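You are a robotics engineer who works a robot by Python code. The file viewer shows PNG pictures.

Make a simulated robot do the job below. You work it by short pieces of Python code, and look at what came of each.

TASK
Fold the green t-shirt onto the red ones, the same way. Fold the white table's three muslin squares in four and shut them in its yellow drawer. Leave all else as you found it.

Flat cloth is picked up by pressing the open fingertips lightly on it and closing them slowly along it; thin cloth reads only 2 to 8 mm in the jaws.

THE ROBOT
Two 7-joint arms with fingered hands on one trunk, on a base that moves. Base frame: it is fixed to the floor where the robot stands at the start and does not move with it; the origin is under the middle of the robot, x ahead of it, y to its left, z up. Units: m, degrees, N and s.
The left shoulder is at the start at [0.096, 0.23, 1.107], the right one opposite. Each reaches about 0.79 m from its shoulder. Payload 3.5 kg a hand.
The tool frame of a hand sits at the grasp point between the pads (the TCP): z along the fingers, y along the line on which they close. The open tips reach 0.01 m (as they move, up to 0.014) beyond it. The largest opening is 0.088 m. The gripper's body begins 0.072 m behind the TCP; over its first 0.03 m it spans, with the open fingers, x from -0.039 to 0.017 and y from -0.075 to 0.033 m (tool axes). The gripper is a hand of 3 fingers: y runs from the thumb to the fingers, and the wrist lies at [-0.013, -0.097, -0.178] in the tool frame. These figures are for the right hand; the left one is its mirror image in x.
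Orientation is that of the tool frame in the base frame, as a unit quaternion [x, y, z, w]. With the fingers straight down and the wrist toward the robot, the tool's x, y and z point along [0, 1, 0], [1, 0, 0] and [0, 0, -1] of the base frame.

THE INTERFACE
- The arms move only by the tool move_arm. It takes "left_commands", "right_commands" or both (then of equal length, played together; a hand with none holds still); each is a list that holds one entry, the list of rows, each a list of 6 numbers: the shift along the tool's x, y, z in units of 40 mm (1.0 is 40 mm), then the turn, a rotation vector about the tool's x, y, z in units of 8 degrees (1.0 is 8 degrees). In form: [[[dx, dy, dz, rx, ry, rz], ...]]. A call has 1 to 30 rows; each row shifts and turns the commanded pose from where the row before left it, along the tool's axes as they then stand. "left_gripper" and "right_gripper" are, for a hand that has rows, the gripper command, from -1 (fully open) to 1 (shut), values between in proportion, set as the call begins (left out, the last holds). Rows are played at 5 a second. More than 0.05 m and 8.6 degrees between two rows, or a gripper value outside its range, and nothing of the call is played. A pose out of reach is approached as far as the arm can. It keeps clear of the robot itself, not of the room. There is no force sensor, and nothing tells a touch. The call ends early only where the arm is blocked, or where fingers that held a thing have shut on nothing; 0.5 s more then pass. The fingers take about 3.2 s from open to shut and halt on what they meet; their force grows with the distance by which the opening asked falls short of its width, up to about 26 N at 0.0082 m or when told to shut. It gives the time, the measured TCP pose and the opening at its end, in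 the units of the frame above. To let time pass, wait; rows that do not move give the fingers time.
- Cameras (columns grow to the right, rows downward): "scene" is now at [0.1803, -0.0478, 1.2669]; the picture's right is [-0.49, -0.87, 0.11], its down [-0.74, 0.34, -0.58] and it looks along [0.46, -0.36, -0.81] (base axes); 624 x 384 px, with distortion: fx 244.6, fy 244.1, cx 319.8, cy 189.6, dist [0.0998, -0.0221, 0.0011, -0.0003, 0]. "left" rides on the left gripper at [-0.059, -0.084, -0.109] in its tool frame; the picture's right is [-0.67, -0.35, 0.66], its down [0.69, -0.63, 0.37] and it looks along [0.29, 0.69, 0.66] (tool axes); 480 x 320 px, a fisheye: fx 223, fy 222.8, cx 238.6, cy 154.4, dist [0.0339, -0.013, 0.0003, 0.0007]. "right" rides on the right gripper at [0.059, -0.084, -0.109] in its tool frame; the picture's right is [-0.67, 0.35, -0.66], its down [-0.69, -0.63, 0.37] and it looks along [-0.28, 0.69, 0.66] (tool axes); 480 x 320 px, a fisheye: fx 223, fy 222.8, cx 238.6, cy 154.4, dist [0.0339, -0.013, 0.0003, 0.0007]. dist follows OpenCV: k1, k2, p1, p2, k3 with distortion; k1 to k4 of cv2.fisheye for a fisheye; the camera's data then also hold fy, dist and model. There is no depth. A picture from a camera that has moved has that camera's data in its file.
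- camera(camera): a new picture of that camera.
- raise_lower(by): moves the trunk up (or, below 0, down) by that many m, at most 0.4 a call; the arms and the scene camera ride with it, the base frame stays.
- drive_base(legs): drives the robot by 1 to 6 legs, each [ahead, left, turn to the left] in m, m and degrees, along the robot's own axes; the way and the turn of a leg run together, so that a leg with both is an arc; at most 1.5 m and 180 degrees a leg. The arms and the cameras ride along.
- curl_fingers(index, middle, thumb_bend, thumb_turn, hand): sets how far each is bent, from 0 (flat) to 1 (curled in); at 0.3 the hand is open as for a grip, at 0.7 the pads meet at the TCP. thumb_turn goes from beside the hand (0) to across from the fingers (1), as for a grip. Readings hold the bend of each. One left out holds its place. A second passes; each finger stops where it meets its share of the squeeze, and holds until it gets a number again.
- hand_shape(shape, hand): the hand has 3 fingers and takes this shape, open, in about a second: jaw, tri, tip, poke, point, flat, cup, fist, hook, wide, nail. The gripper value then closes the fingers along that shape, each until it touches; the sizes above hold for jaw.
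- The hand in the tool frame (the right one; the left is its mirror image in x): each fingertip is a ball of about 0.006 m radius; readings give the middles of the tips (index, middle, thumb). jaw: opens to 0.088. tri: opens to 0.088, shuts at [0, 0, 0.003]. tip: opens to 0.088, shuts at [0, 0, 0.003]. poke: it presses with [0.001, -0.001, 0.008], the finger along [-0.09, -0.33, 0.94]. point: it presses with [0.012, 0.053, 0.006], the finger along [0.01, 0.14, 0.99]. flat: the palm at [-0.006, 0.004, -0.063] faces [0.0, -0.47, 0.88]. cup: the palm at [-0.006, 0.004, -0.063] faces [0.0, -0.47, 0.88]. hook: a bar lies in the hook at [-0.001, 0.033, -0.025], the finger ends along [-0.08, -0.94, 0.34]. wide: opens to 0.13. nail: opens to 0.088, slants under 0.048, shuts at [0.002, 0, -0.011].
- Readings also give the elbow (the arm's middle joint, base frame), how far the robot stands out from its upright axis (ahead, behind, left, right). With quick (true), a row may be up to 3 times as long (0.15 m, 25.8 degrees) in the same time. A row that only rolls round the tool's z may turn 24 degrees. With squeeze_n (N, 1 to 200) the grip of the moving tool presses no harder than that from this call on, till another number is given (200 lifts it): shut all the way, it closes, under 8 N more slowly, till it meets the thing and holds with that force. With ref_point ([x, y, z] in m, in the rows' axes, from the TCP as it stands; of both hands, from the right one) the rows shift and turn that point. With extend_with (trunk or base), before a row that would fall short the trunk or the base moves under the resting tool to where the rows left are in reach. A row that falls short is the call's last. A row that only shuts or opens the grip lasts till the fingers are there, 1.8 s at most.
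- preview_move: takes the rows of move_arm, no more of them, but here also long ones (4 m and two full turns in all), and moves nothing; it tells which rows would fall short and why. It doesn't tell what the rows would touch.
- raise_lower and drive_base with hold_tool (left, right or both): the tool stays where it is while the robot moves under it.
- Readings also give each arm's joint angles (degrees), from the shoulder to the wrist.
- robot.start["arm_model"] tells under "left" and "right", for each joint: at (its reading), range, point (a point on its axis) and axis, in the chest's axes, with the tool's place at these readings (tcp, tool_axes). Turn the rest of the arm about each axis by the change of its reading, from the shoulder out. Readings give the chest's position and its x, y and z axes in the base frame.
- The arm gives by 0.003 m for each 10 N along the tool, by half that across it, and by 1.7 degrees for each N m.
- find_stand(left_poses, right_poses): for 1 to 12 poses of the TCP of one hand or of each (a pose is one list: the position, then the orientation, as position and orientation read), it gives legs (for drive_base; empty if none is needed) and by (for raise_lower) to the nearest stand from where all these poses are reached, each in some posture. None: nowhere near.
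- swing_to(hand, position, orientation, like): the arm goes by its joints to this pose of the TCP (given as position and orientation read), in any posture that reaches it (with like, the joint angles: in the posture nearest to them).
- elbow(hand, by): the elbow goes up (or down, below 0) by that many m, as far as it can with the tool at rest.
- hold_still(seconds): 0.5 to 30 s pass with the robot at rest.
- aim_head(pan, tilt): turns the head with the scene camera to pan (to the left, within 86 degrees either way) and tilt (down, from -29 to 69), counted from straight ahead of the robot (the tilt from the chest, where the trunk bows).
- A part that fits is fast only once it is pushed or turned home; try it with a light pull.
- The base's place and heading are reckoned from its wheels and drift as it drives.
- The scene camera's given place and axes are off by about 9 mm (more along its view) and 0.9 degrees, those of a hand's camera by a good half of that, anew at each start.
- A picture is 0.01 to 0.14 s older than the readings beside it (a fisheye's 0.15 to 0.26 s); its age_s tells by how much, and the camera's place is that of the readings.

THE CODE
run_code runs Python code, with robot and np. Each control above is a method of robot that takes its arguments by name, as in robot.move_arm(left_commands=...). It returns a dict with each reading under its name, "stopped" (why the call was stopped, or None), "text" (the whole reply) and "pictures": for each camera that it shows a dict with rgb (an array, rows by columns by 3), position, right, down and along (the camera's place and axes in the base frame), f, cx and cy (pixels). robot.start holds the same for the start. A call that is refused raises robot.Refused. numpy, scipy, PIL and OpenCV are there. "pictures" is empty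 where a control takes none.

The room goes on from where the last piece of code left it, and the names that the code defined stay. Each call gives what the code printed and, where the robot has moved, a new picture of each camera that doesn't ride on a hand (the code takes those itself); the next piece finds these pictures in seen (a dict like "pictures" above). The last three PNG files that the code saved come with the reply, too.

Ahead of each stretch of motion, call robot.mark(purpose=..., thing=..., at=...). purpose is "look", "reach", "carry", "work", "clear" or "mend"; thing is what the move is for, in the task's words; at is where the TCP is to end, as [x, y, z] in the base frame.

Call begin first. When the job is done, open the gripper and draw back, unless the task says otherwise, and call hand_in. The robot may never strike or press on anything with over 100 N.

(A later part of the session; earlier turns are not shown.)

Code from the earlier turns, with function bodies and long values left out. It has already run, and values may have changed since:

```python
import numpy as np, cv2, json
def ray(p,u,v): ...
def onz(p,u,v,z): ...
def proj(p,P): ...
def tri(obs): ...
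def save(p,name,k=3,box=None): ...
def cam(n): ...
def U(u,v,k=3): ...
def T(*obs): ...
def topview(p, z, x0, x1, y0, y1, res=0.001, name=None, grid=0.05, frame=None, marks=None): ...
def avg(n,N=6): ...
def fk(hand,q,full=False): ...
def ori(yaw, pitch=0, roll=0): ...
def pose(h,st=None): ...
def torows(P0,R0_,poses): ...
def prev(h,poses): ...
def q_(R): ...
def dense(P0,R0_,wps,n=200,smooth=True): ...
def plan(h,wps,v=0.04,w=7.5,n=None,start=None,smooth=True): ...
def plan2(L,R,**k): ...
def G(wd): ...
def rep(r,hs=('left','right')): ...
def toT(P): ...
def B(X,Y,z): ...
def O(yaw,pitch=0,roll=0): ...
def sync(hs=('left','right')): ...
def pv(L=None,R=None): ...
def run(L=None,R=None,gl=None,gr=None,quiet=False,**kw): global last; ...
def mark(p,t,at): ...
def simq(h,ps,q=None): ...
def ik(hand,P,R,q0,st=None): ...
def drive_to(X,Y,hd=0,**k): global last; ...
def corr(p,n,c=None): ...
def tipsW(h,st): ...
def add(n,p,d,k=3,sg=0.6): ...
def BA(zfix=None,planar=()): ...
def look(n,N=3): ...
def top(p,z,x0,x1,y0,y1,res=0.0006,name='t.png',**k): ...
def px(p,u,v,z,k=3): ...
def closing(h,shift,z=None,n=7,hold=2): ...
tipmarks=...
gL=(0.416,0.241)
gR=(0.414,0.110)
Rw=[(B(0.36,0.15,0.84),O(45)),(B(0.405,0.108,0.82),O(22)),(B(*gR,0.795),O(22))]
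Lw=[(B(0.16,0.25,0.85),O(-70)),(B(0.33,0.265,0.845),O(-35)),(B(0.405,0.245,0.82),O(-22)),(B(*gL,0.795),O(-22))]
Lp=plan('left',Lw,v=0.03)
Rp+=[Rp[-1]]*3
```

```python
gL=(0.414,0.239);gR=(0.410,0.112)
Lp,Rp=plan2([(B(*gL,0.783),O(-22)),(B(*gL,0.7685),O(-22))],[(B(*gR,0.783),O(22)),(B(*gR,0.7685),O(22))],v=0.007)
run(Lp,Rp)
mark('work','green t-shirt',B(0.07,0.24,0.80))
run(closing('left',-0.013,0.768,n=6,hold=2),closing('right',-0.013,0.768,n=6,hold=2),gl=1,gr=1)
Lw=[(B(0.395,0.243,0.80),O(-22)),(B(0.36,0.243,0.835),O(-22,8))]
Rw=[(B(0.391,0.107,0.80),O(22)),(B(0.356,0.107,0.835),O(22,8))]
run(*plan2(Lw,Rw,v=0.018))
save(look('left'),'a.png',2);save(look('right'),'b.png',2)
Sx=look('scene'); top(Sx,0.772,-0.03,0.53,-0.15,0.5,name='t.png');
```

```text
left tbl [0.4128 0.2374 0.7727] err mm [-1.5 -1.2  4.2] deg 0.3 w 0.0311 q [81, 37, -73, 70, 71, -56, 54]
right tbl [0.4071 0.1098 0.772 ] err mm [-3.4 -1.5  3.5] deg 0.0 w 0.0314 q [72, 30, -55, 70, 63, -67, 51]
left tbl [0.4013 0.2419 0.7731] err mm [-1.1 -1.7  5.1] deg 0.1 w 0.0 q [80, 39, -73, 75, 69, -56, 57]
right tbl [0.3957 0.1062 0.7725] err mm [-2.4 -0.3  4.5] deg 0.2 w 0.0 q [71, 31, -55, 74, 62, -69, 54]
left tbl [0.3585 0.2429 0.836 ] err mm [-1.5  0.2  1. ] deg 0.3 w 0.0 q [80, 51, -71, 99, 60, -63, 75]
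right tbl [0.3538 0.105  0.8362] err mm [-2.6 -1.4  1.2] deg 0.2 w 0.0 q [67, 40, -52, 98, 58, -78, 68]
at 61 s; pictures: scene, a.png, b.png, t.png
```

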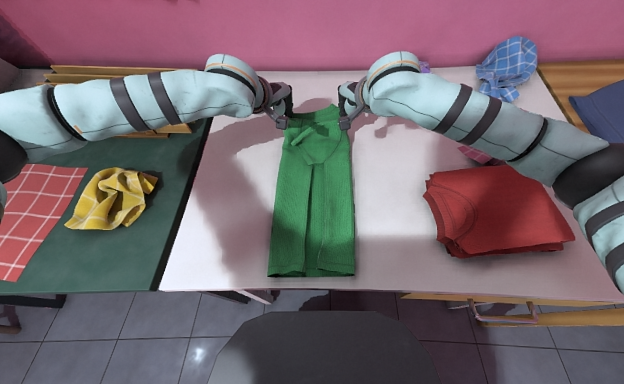

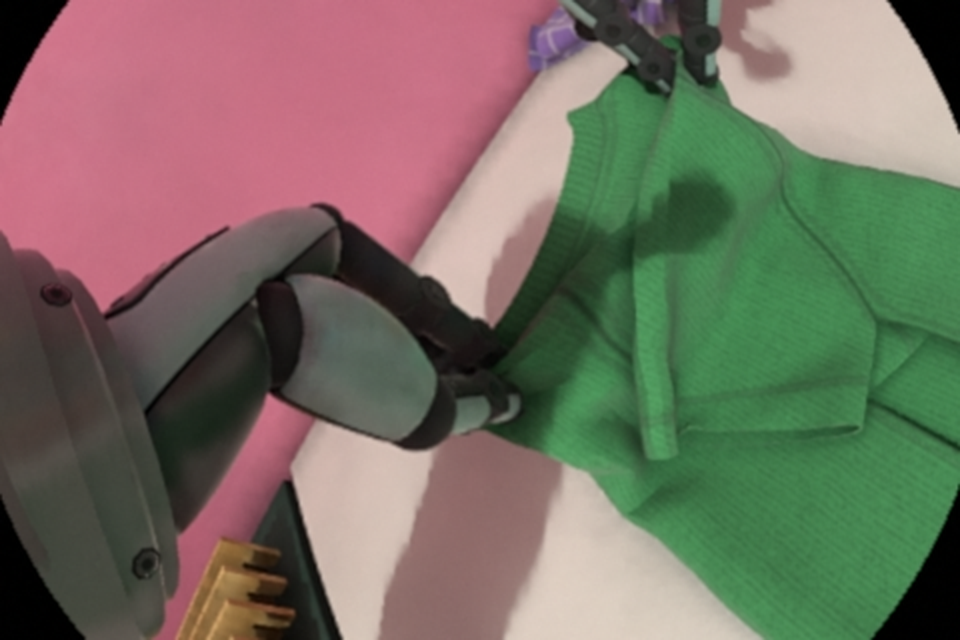

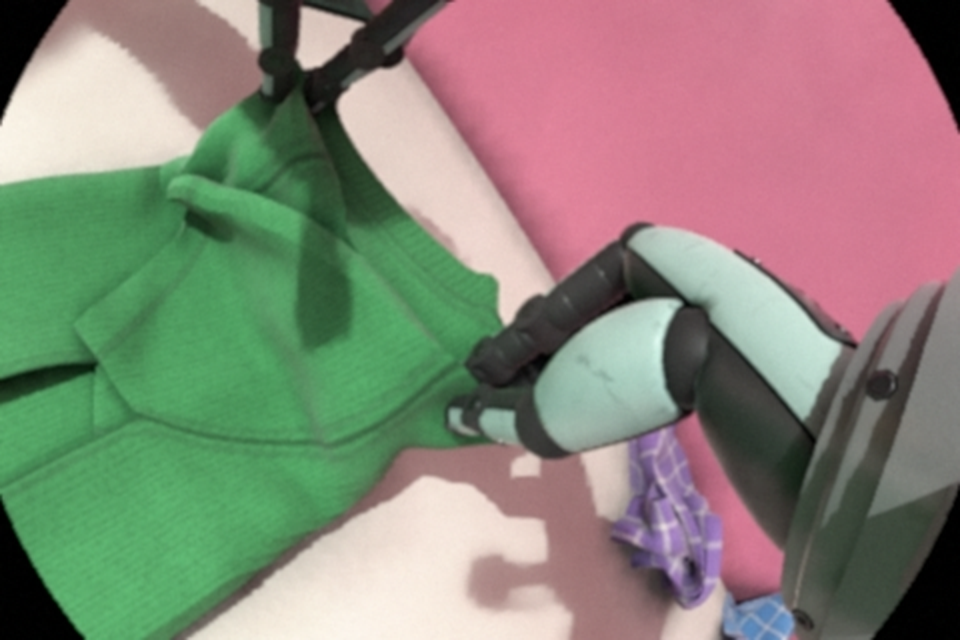

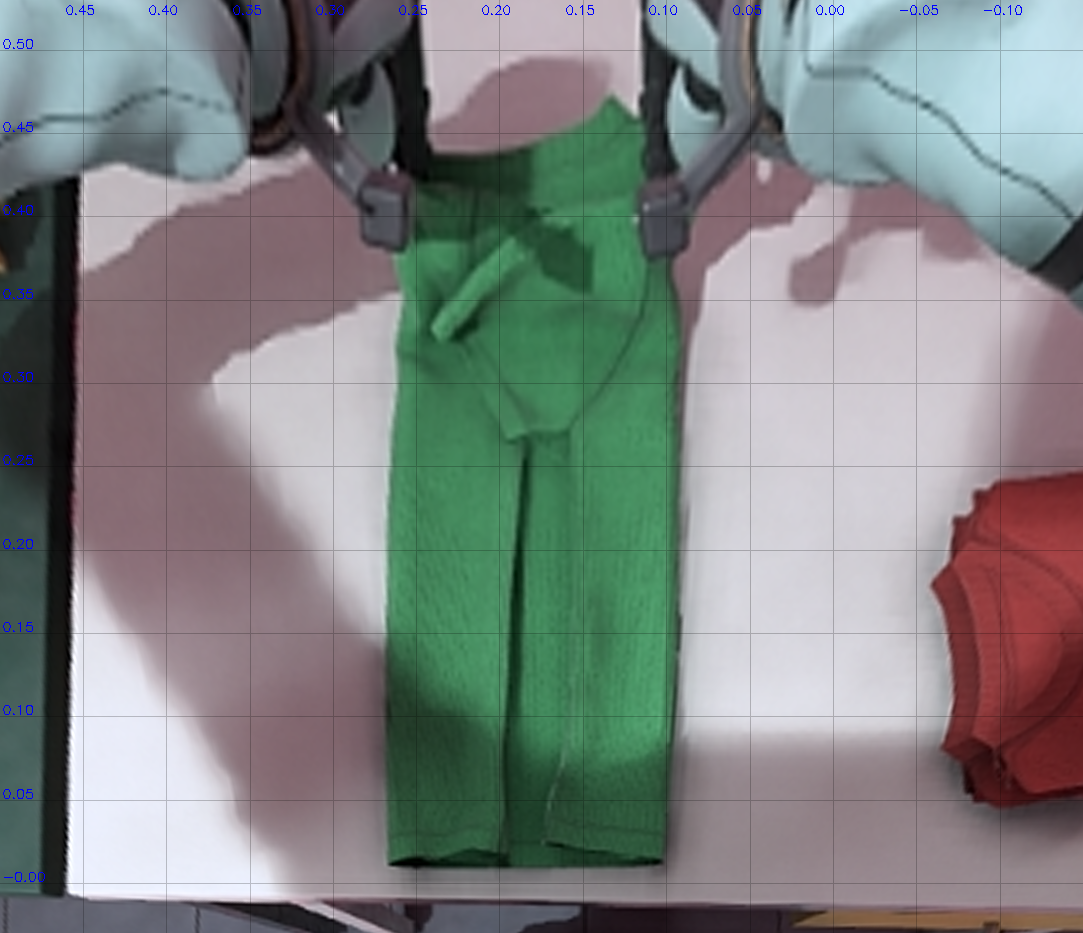

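```python
Lw=[(B(0.325,0.245,0.853),O(-22,16))]
Rw=[(B(0.321,0.108,0.853),O(22,16))]
run(*plan2(Lw,Rw,v=0.018))
r=drive_to(-0.435,0.163)
rep(r)
save(look('left'),'a.png',2);save(look('right'),'b.png',2)
Sx=look('scene'); top(Sx,0.772,-0.03,0.53,-0.15,0.5,name='t.png');
```

```text
left tbl [0.3237 0.2442 0.854 ] err mm [-1.4 -0.4  1. ] deg 0.4 w 0.0 q [74, 55, -68, 113, 47, -67, 86]
right tbl [0.3193 0.1067 0.8536] err mm [-1.9 -0.9  0.6] deg 0.2 w 0.0 q [62, 43, -50, 112, 48, -80, 76]
leg [-0.182  0.004 -0.2  ] stand [-0.436  0.168  0.   ] -0.2 None
left tbl [0.1378 0.2473 0.8553] err mm [0. 0. 0.] deg 0.0 w 0.0 q [74, 55, -68, 113, 47, -67, 86]
right tbl [0.1325 0.11   0.8546] err mm [0. 0. 0.] deg 0.0 w 0.0 q [62, 43, -50, 112, 48, -80, 76]
at 65 s; pictures: scene, a.png, b.png, t.png
```

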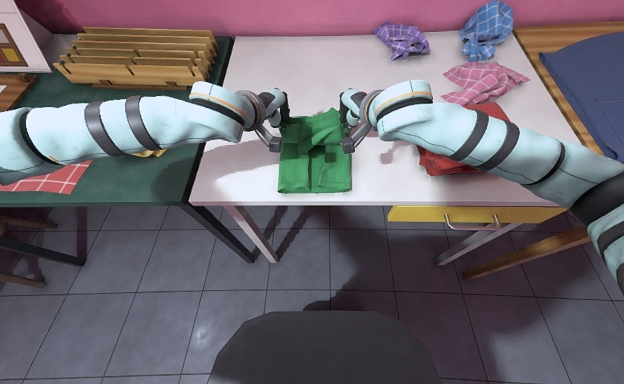

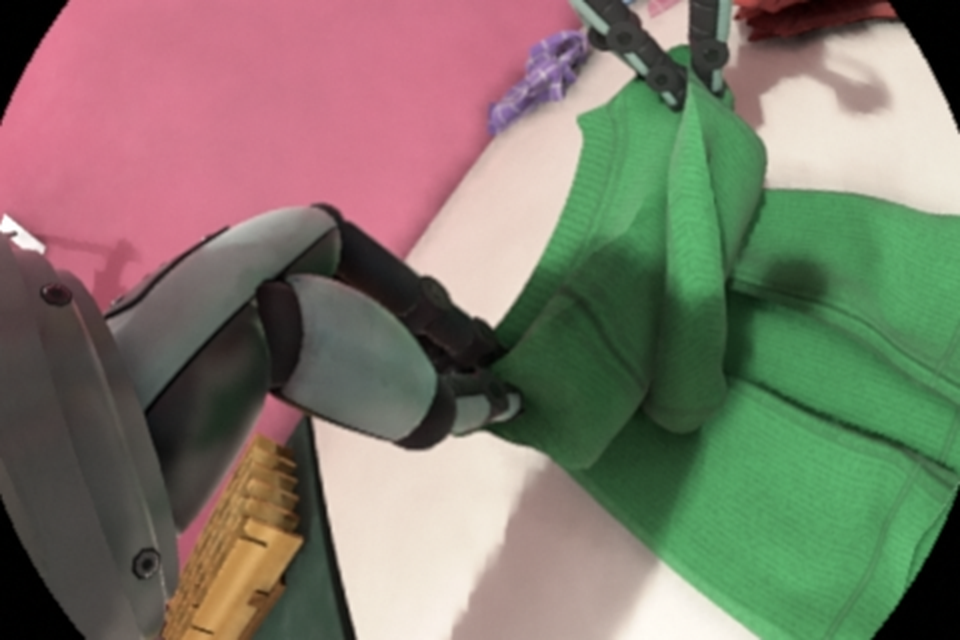

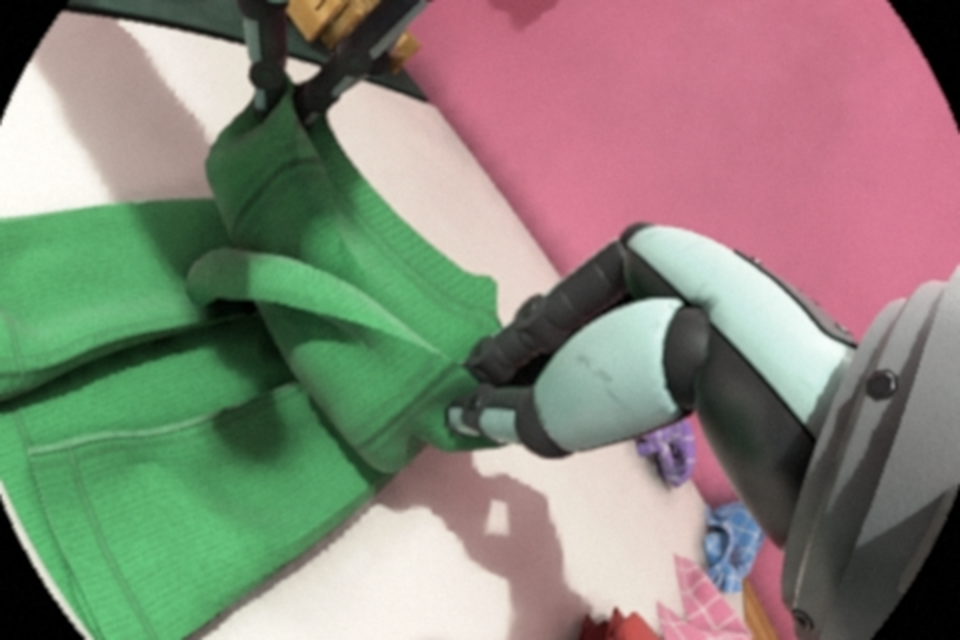

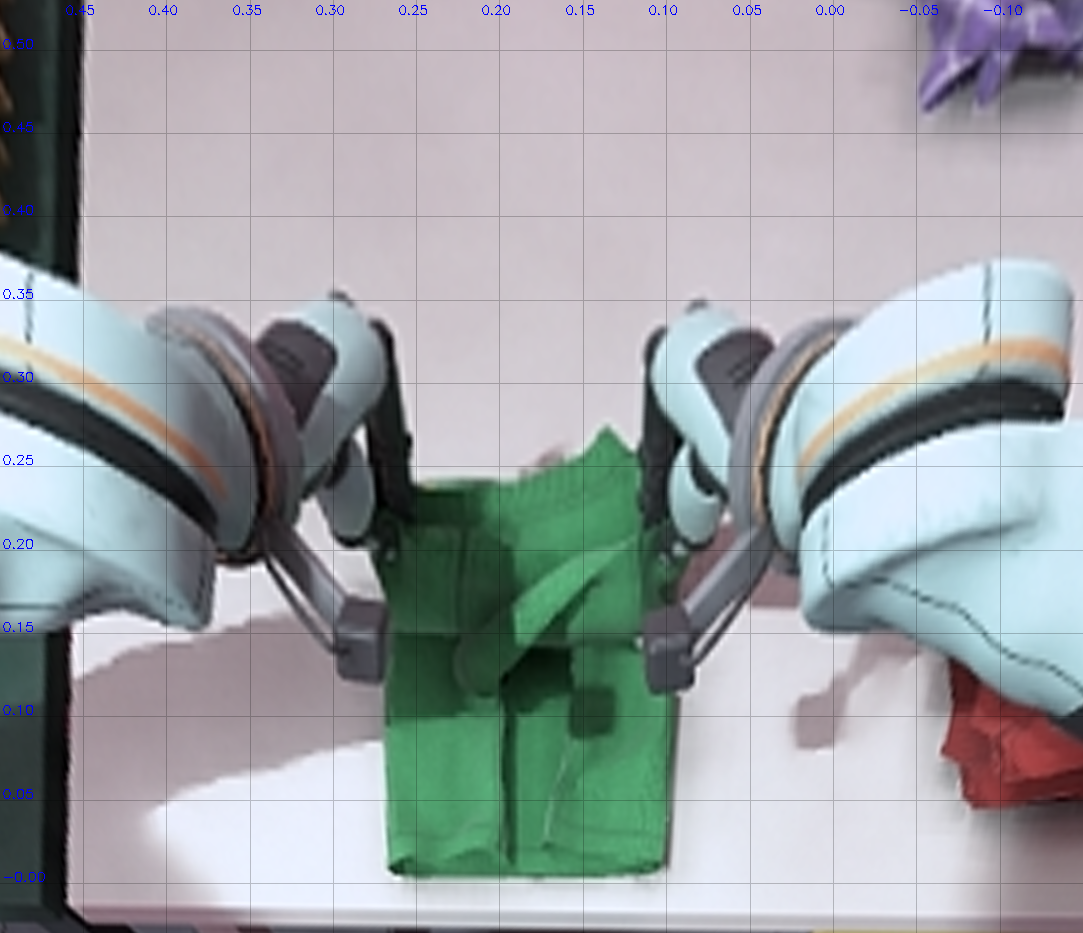

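```python
Lw=[(B(0.095,0.248,0.84),O(-20,30)),(B(0.064,0.248,0.803),O(-18,42))]
Rw=[(B(0.092,0.113,0.84),O(20,30)),(B(0.062,0.114,0.803),O(18,42))]
Lp,Rp=plan2(Lw,Rw,v=0.016,w=5)
if pv(Lp,Rp):
    run(Lp,Rp)
    save(look('left'),'a.png',2);save(look('right'),'b.png',2)
    Sx=look('scene'); top(Sx,0.778,-0.05,0.33,0.0,0.38,res=0.0004,name='t.png');
```

```text
every row is in reach
left tbl [0.065  0.2481 0.8026] err mm [ 1.  -0.1 -0.4] deg 0.2 w 0.0 q [46, 51, -68, 125, -12, -73, 110]
right tbl [0.0631 0.1143 0.8022] err mm [ 1.2  0.  -0.8] deg 0.4 w 0.0 q [36, 39, -57, 122, -13, -68, 93]
at 67 s; pictures: scene, a.png, b.png, t.png
```

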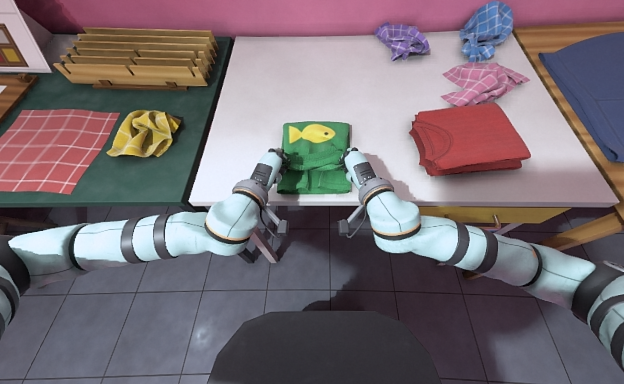

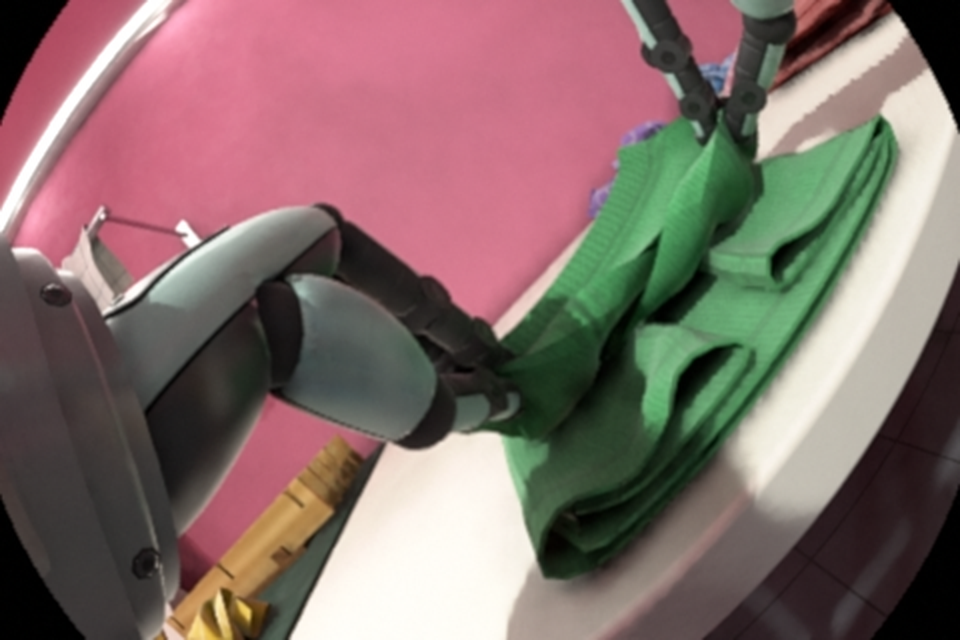

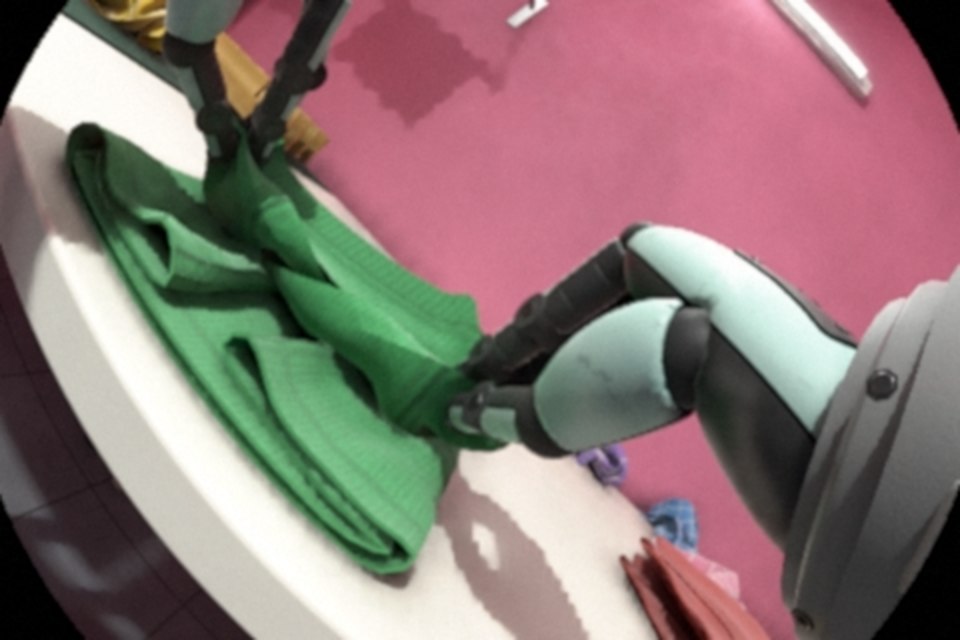

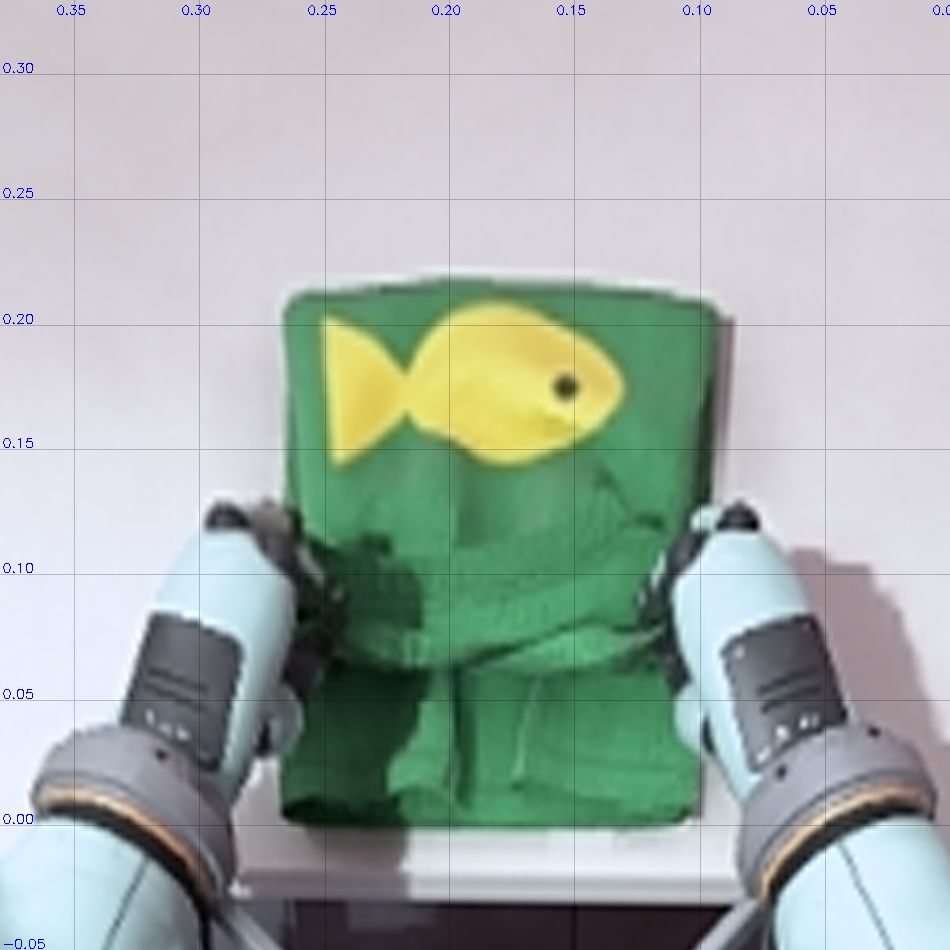

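```python
mark('clear','green t-shirt',B(0.05,0.24,0.80))
Lp,Rp=plan2([(B(0.056,0.247,0.801),O(-16,28))],[(B(0.055,0.115,0.801),O(16,28))],v=0.004,w=2.5)
if pv(Lp,Rp):
    run(Lp,Rp,gl=G(0.04),gr=G(0.04))
    Lx=look('left');Rx=look('right')
    save(Lx,'a.png',2);save(Rx,'b.png',2)
    Sx=look('scene'); top(Sx,0.79,-0.05,0.33,0.0,0.38,res=0.0004,name='t.png',marks=tipmarks('left')+tipmarks('right'));
    print(np.round(tipmarks('left')+tipmarks('right'),3))
```

```text
every row is in reach
left tbl [0.0571 0.2469 0.8005] err mm [ 1.  -0.3 -0.5] deg 0.3 w 0.0403 q [50, 50, -65, 128, 14, -83, 103]
right tbl [0.056  0.115  0.8001] err mm [ 1.  -0.3 -0.9] deg 0.2 w 0.0403 q [39, 36, -52, 125, 12, -83, 86]
[[0.079 0.236 0.81 ]
 [0.083 0.249 0.81 ]
 [0.035 0.253 0.785]
 [0.079 0.127 0.809]
 [0.082 0.114 0.81 ]
 [0.035 0.109 0.785]]
at 68 s; pictures: scene, a.png, b.png, t.png
```

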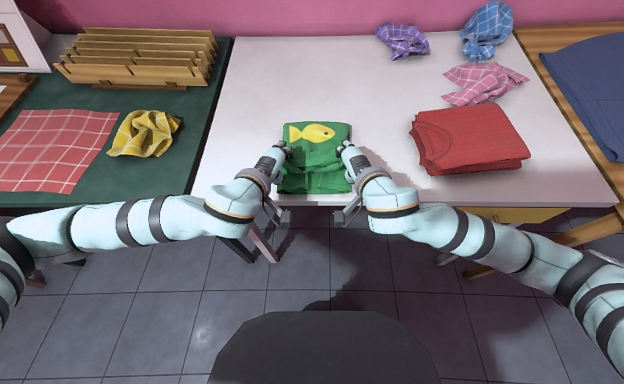

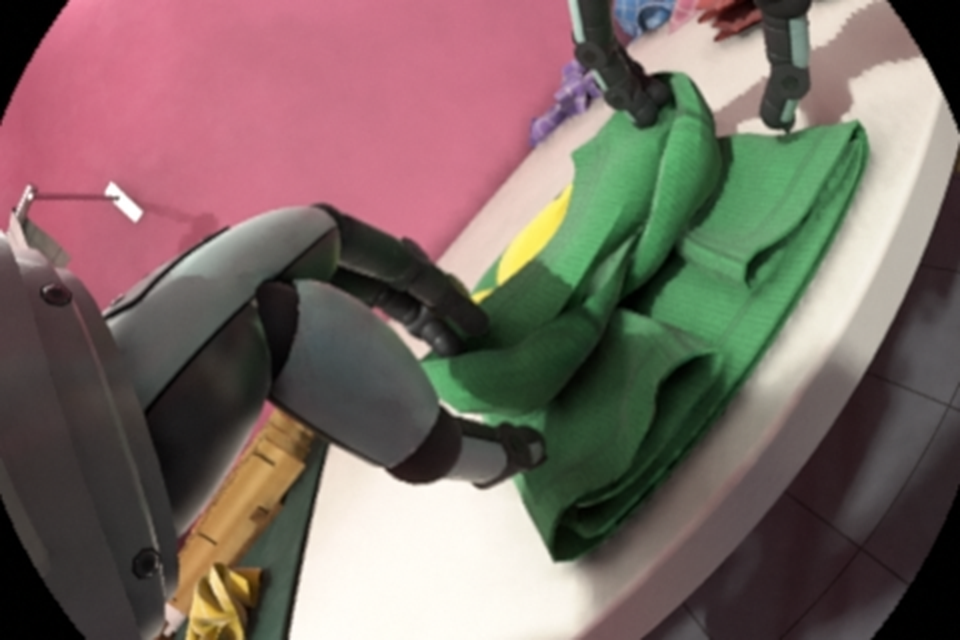

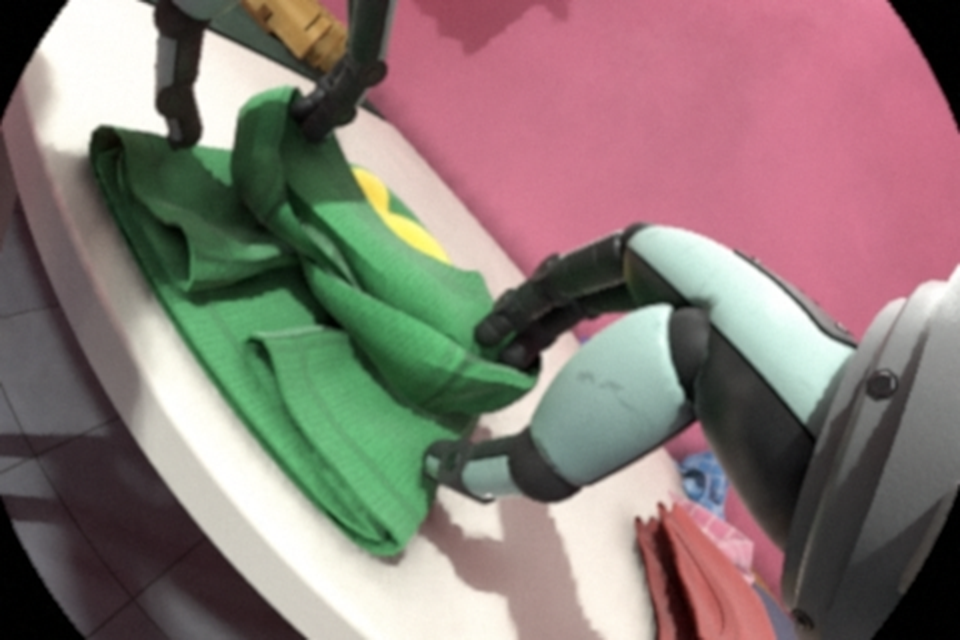

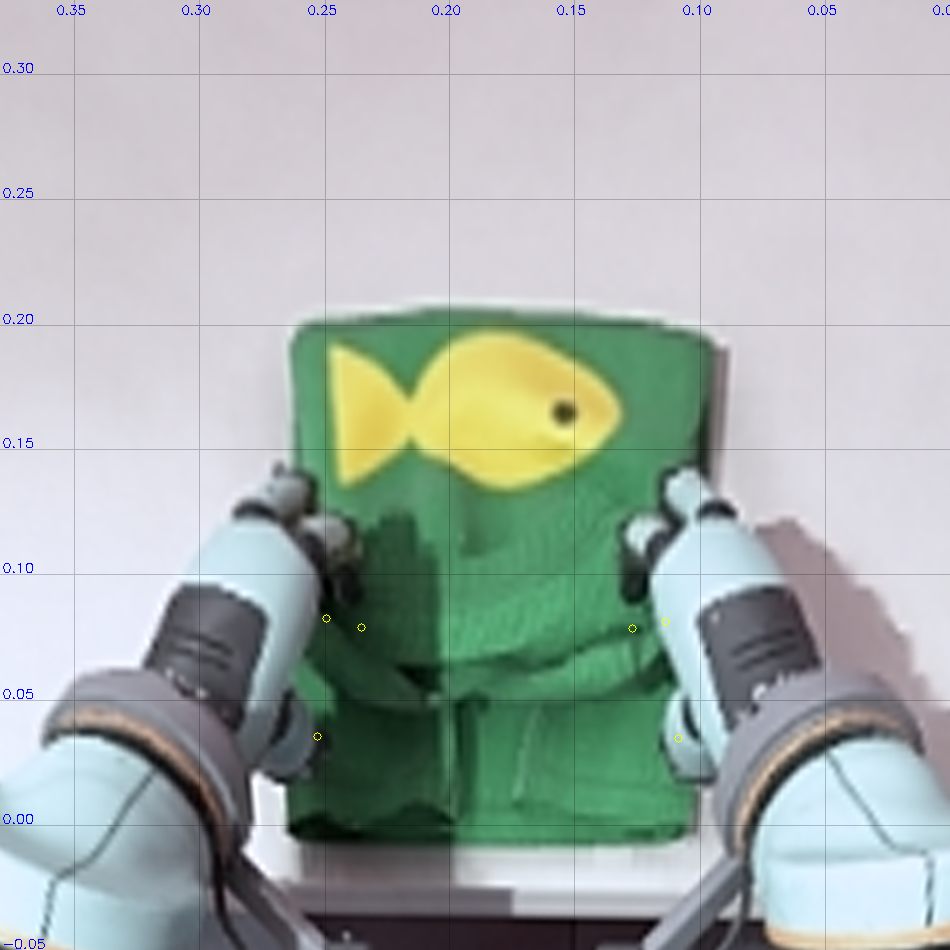

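```python
def at_tip(P,R,off): return (np.array(P)-R@np.array(off),R)
FO=(0,0.026,0.003)
def stroke(Y0,Y1,s_):
    return [at_tip(B(0.082,Y0,0.804),O(s_*16,12),FO),at_tip(B(0.066,Y0,0.798),O(s_*16,0),FO),at_tip(B(0.035,(Y0+Y1)/2,0.794),O(s_*16,-5),FO),at_tip(B(0.002,Y1,0.793),O(s_*16,-5),FO),at_tip(B(0.0,Y1,0.825),O(s_*18,-3),FO)]
Lp,Rp=plan2(stroke(0.241,0.243,-1),stroke(0.121,0.122,1),v=0.01,w=4)
print(len(Lp))
if pv(Lp,Rp):
    mark('work','green t-shirt',Lp[-1][0])
    run(Lp,Rp)
    Lx=look('left');Rx=look('right')
    save(Lx,'a.png',2);save(Rx,'b.png',2)
    Sx=look('scene'); top(Sx,0.785,-0.05,0.33,0.0,0.38,res=0.0004,name='t.png');
```

```text
17
every row is in reach
left tbl [-0.0227  0.2514  0.8289] err mm [ 1.9 -0.1 -0.5] deg 0.1 w 0.0403 q [65, 52, -62, 136, 72, -106, 108]
right tbl [-0.0227  0.1144  0.8287] err mm [ 1.9 -0.1 -0.7] deg 0.3 w 0.0403 q [49, 30, -44, 132, 73, -132, 102]
at 72 s; pictures: scene, a.png, b.png, t.png
```

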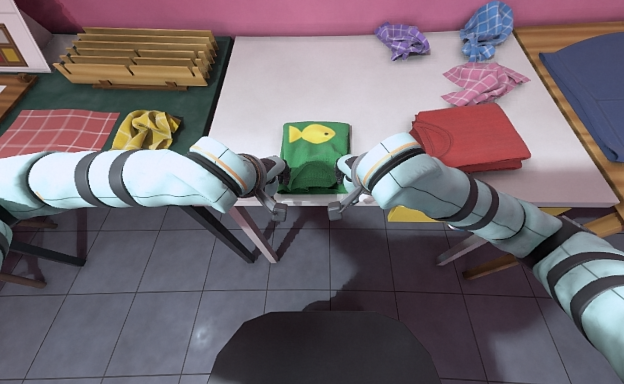

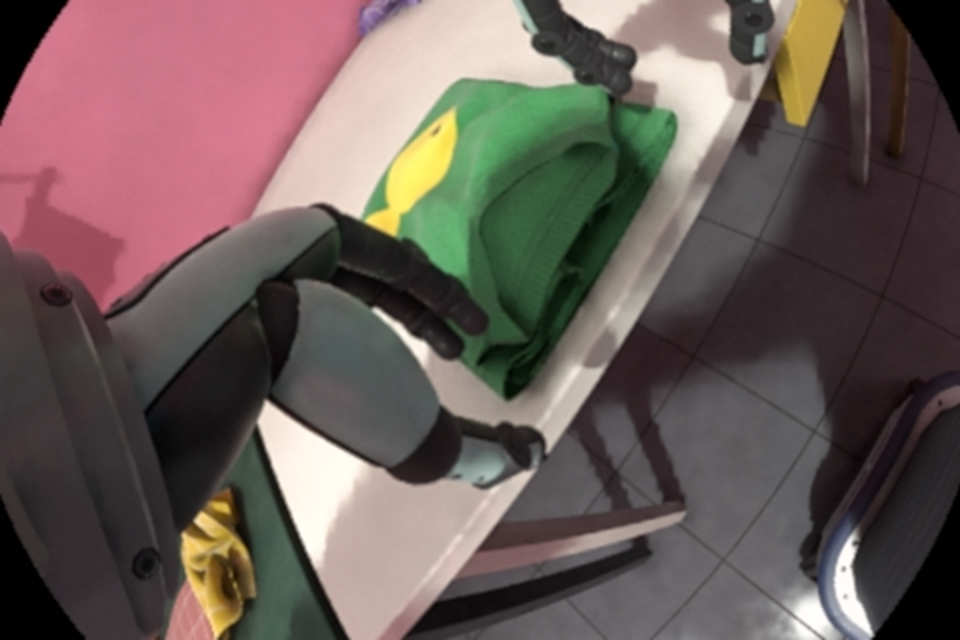

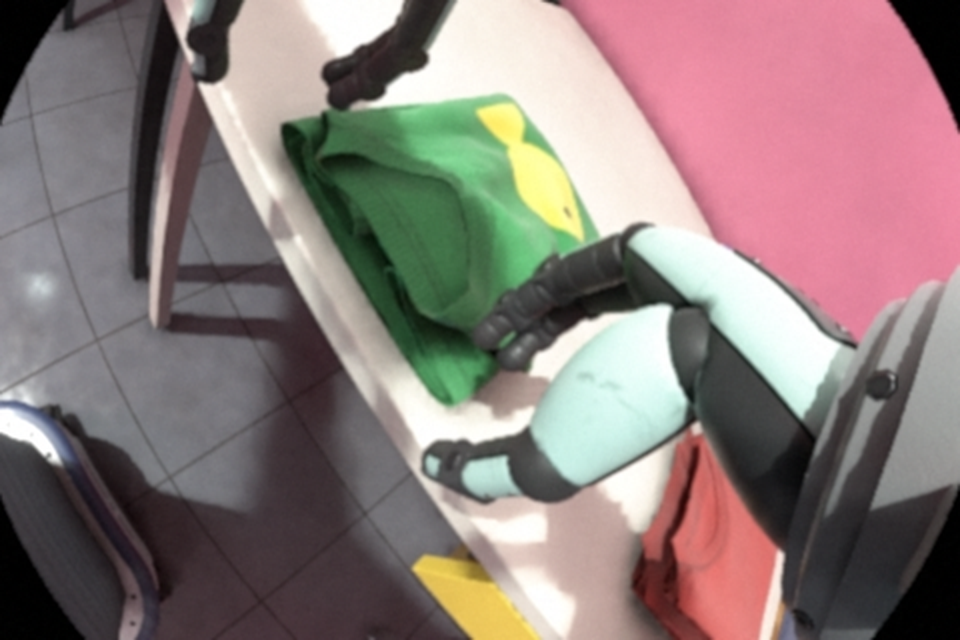

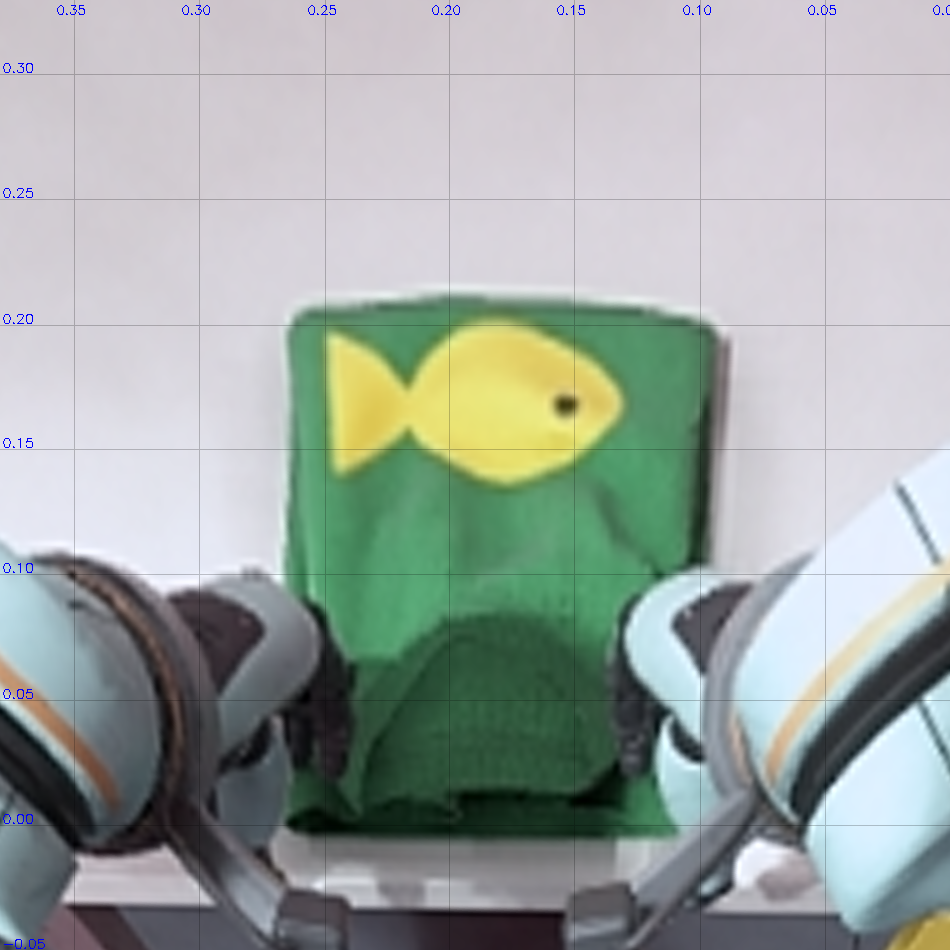

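```python
Lx=look('left',5);Rx=look('right',5);Sx=look('scene',4)
save(Lx,'a.png',7,(170,25,360,215));save(Rx,'b.png',7,(125,35,315,215))
def T2(*obs,k=2):
    X,r=tri([(p,)+U(u,v,k) for p,u,v in obs]); return toT(X).round(4),np.round(r,4)
print('hemL',T2((Lx,506,400),(Rx,281,126)))
print('hemR',T2((Lx,675,114),(Rx,447,406)))
print('neckL',T2((Lx,527,344),(Rx,318,157)))
print('shoulderL',T2((Lx,478,364),(Rx,324,112)))
print('collar front',T2((Lx,482,222),(Rx,466,215)))
print('eye',T2((Lx,438,130),(Rx,567,212)))
```

```text
hemL (array([0.0081, 0.2675, 0.7699]), array([0.001, 0.001]))
hemR (array([0.005 , 0.1037, 0.7742]), array([0.0014, 0.0014]))
neckL (array([0.0111, 0.239 , 0.7779]), array([0.0004, 0.0004]))
shoulderL (array([0.0218, 0.259 , 0.787 ]), array([0., 0.]))
collar front (array([0.1306, 0.1903, 0.7394]), array([0.0001, 0.0001]))
eye (array([0.1508, 0.1541, 0.7985]), array([0.0005, 0.0005]))
at 72 s; pictures: a.png, b.png
```

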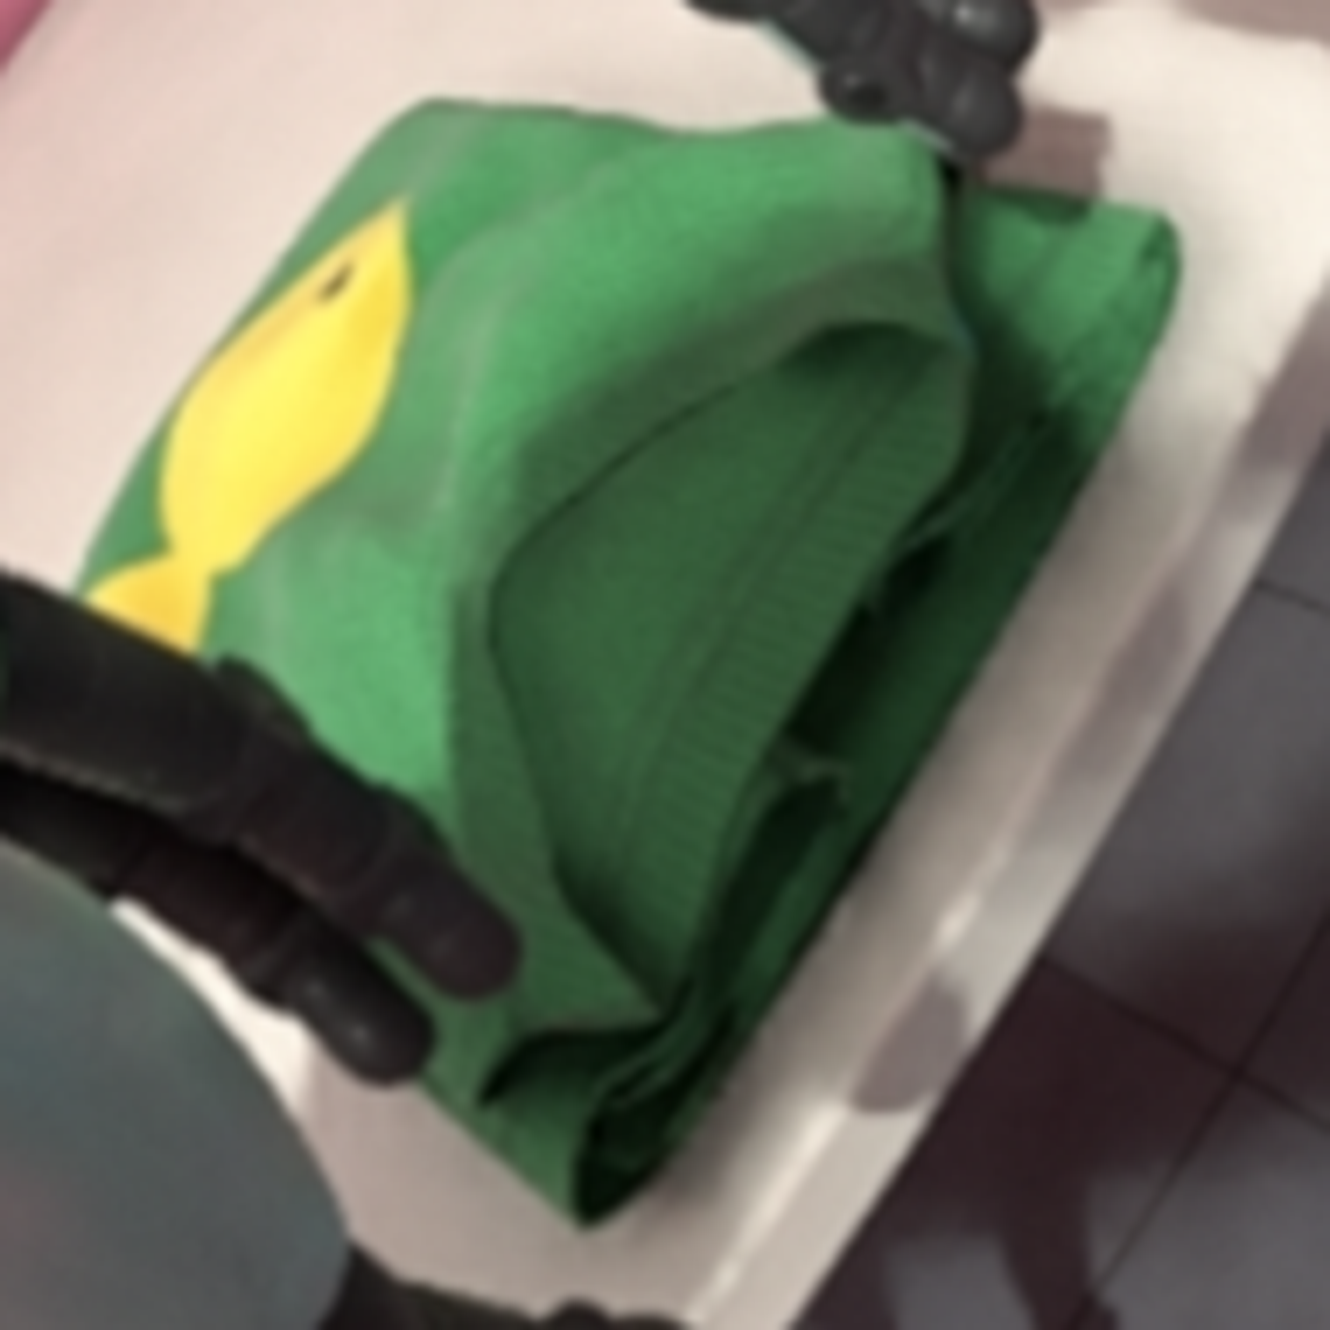

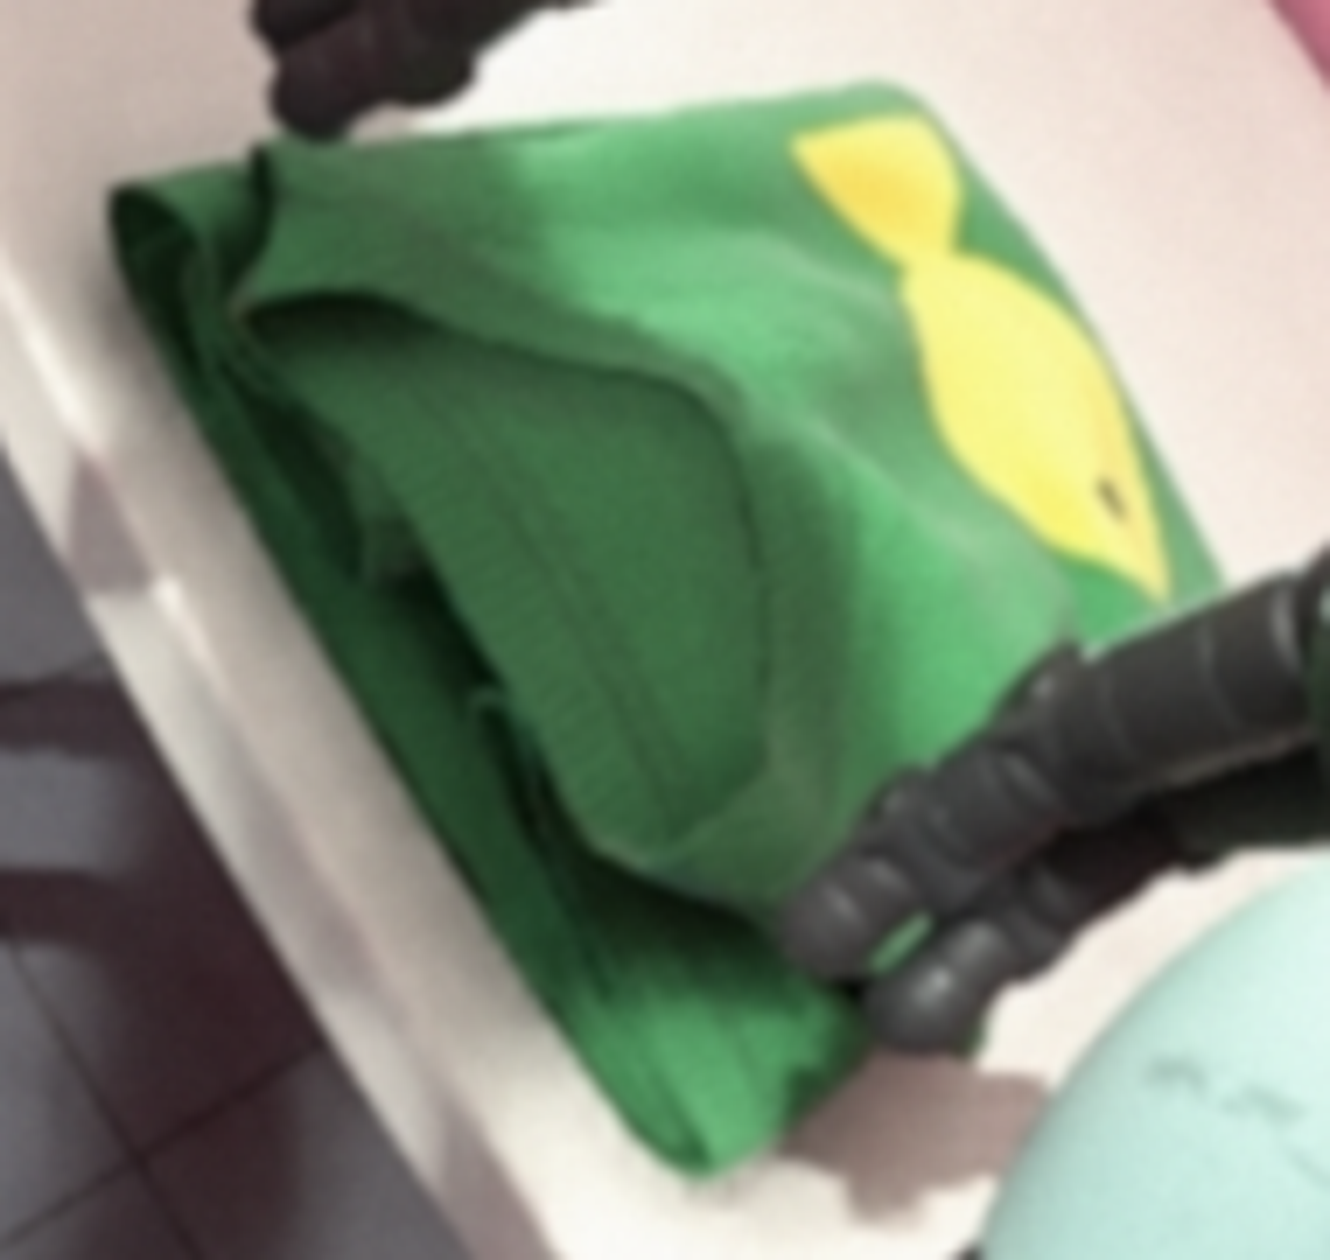

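```python
print('shoulderR',T2((Lx,302.9,43.6),(Rx,246.4,176.4),k=1),px(Lx,302.9,43.6,0.795,1))
gL=(0.056,0.244);gR=(0.060,0.123)
Lw=[(B(0.03,0.247,0.83),O(-21,0)),(B(*gL,0.812),O(-22)),(B(*gL,0.795),O(-22))]
Rw=[(B(0.03,0.119,0.83),O(21,0)),(B(*gR,0.812),O(22)),(B(*gR,0.795),O(22))]
Lp,Rp=plan2(Lw,Rw,v=0.018)
Lp+=plan('left',[(B(*gL,0.7695),None)],v=0.007,start=Lp[-1]);Rp+=plan('right',[(B(*gR,0.7695),None)],v=0.007,start=Rp[-1])
if pv(Lp,Rp):
    mark('reach','green t-shirt',B(*gL,0.773))
    run(Lp,Rp)
    Lx=look('left');Rx=look('right')
    save(Lx,'a.png',2);save(Rx,'b.png',2)
```

```text
shoulderR (array([0.0256, 0.1148, 0.8012]), array([0.0033, 0.0033])) [0.0368 0.1084 0.795 ]
every row is in reach
left tbl [0.0572 0.2438 0.7761] err mm [ 1.1 -0.5  6.6] deg 0.3 w 0.0411 q [60, 47, -61, 116, 57, -85, 83]
right tbl [0.0609 0.1241 0.7755] err mm [1.2 0.8 6. ] deg 0.9 w 0.0411 q [48, 29, -44, 112, 53, -99, 72]
at 76 s; pictures: scene, a.png, b.png
```

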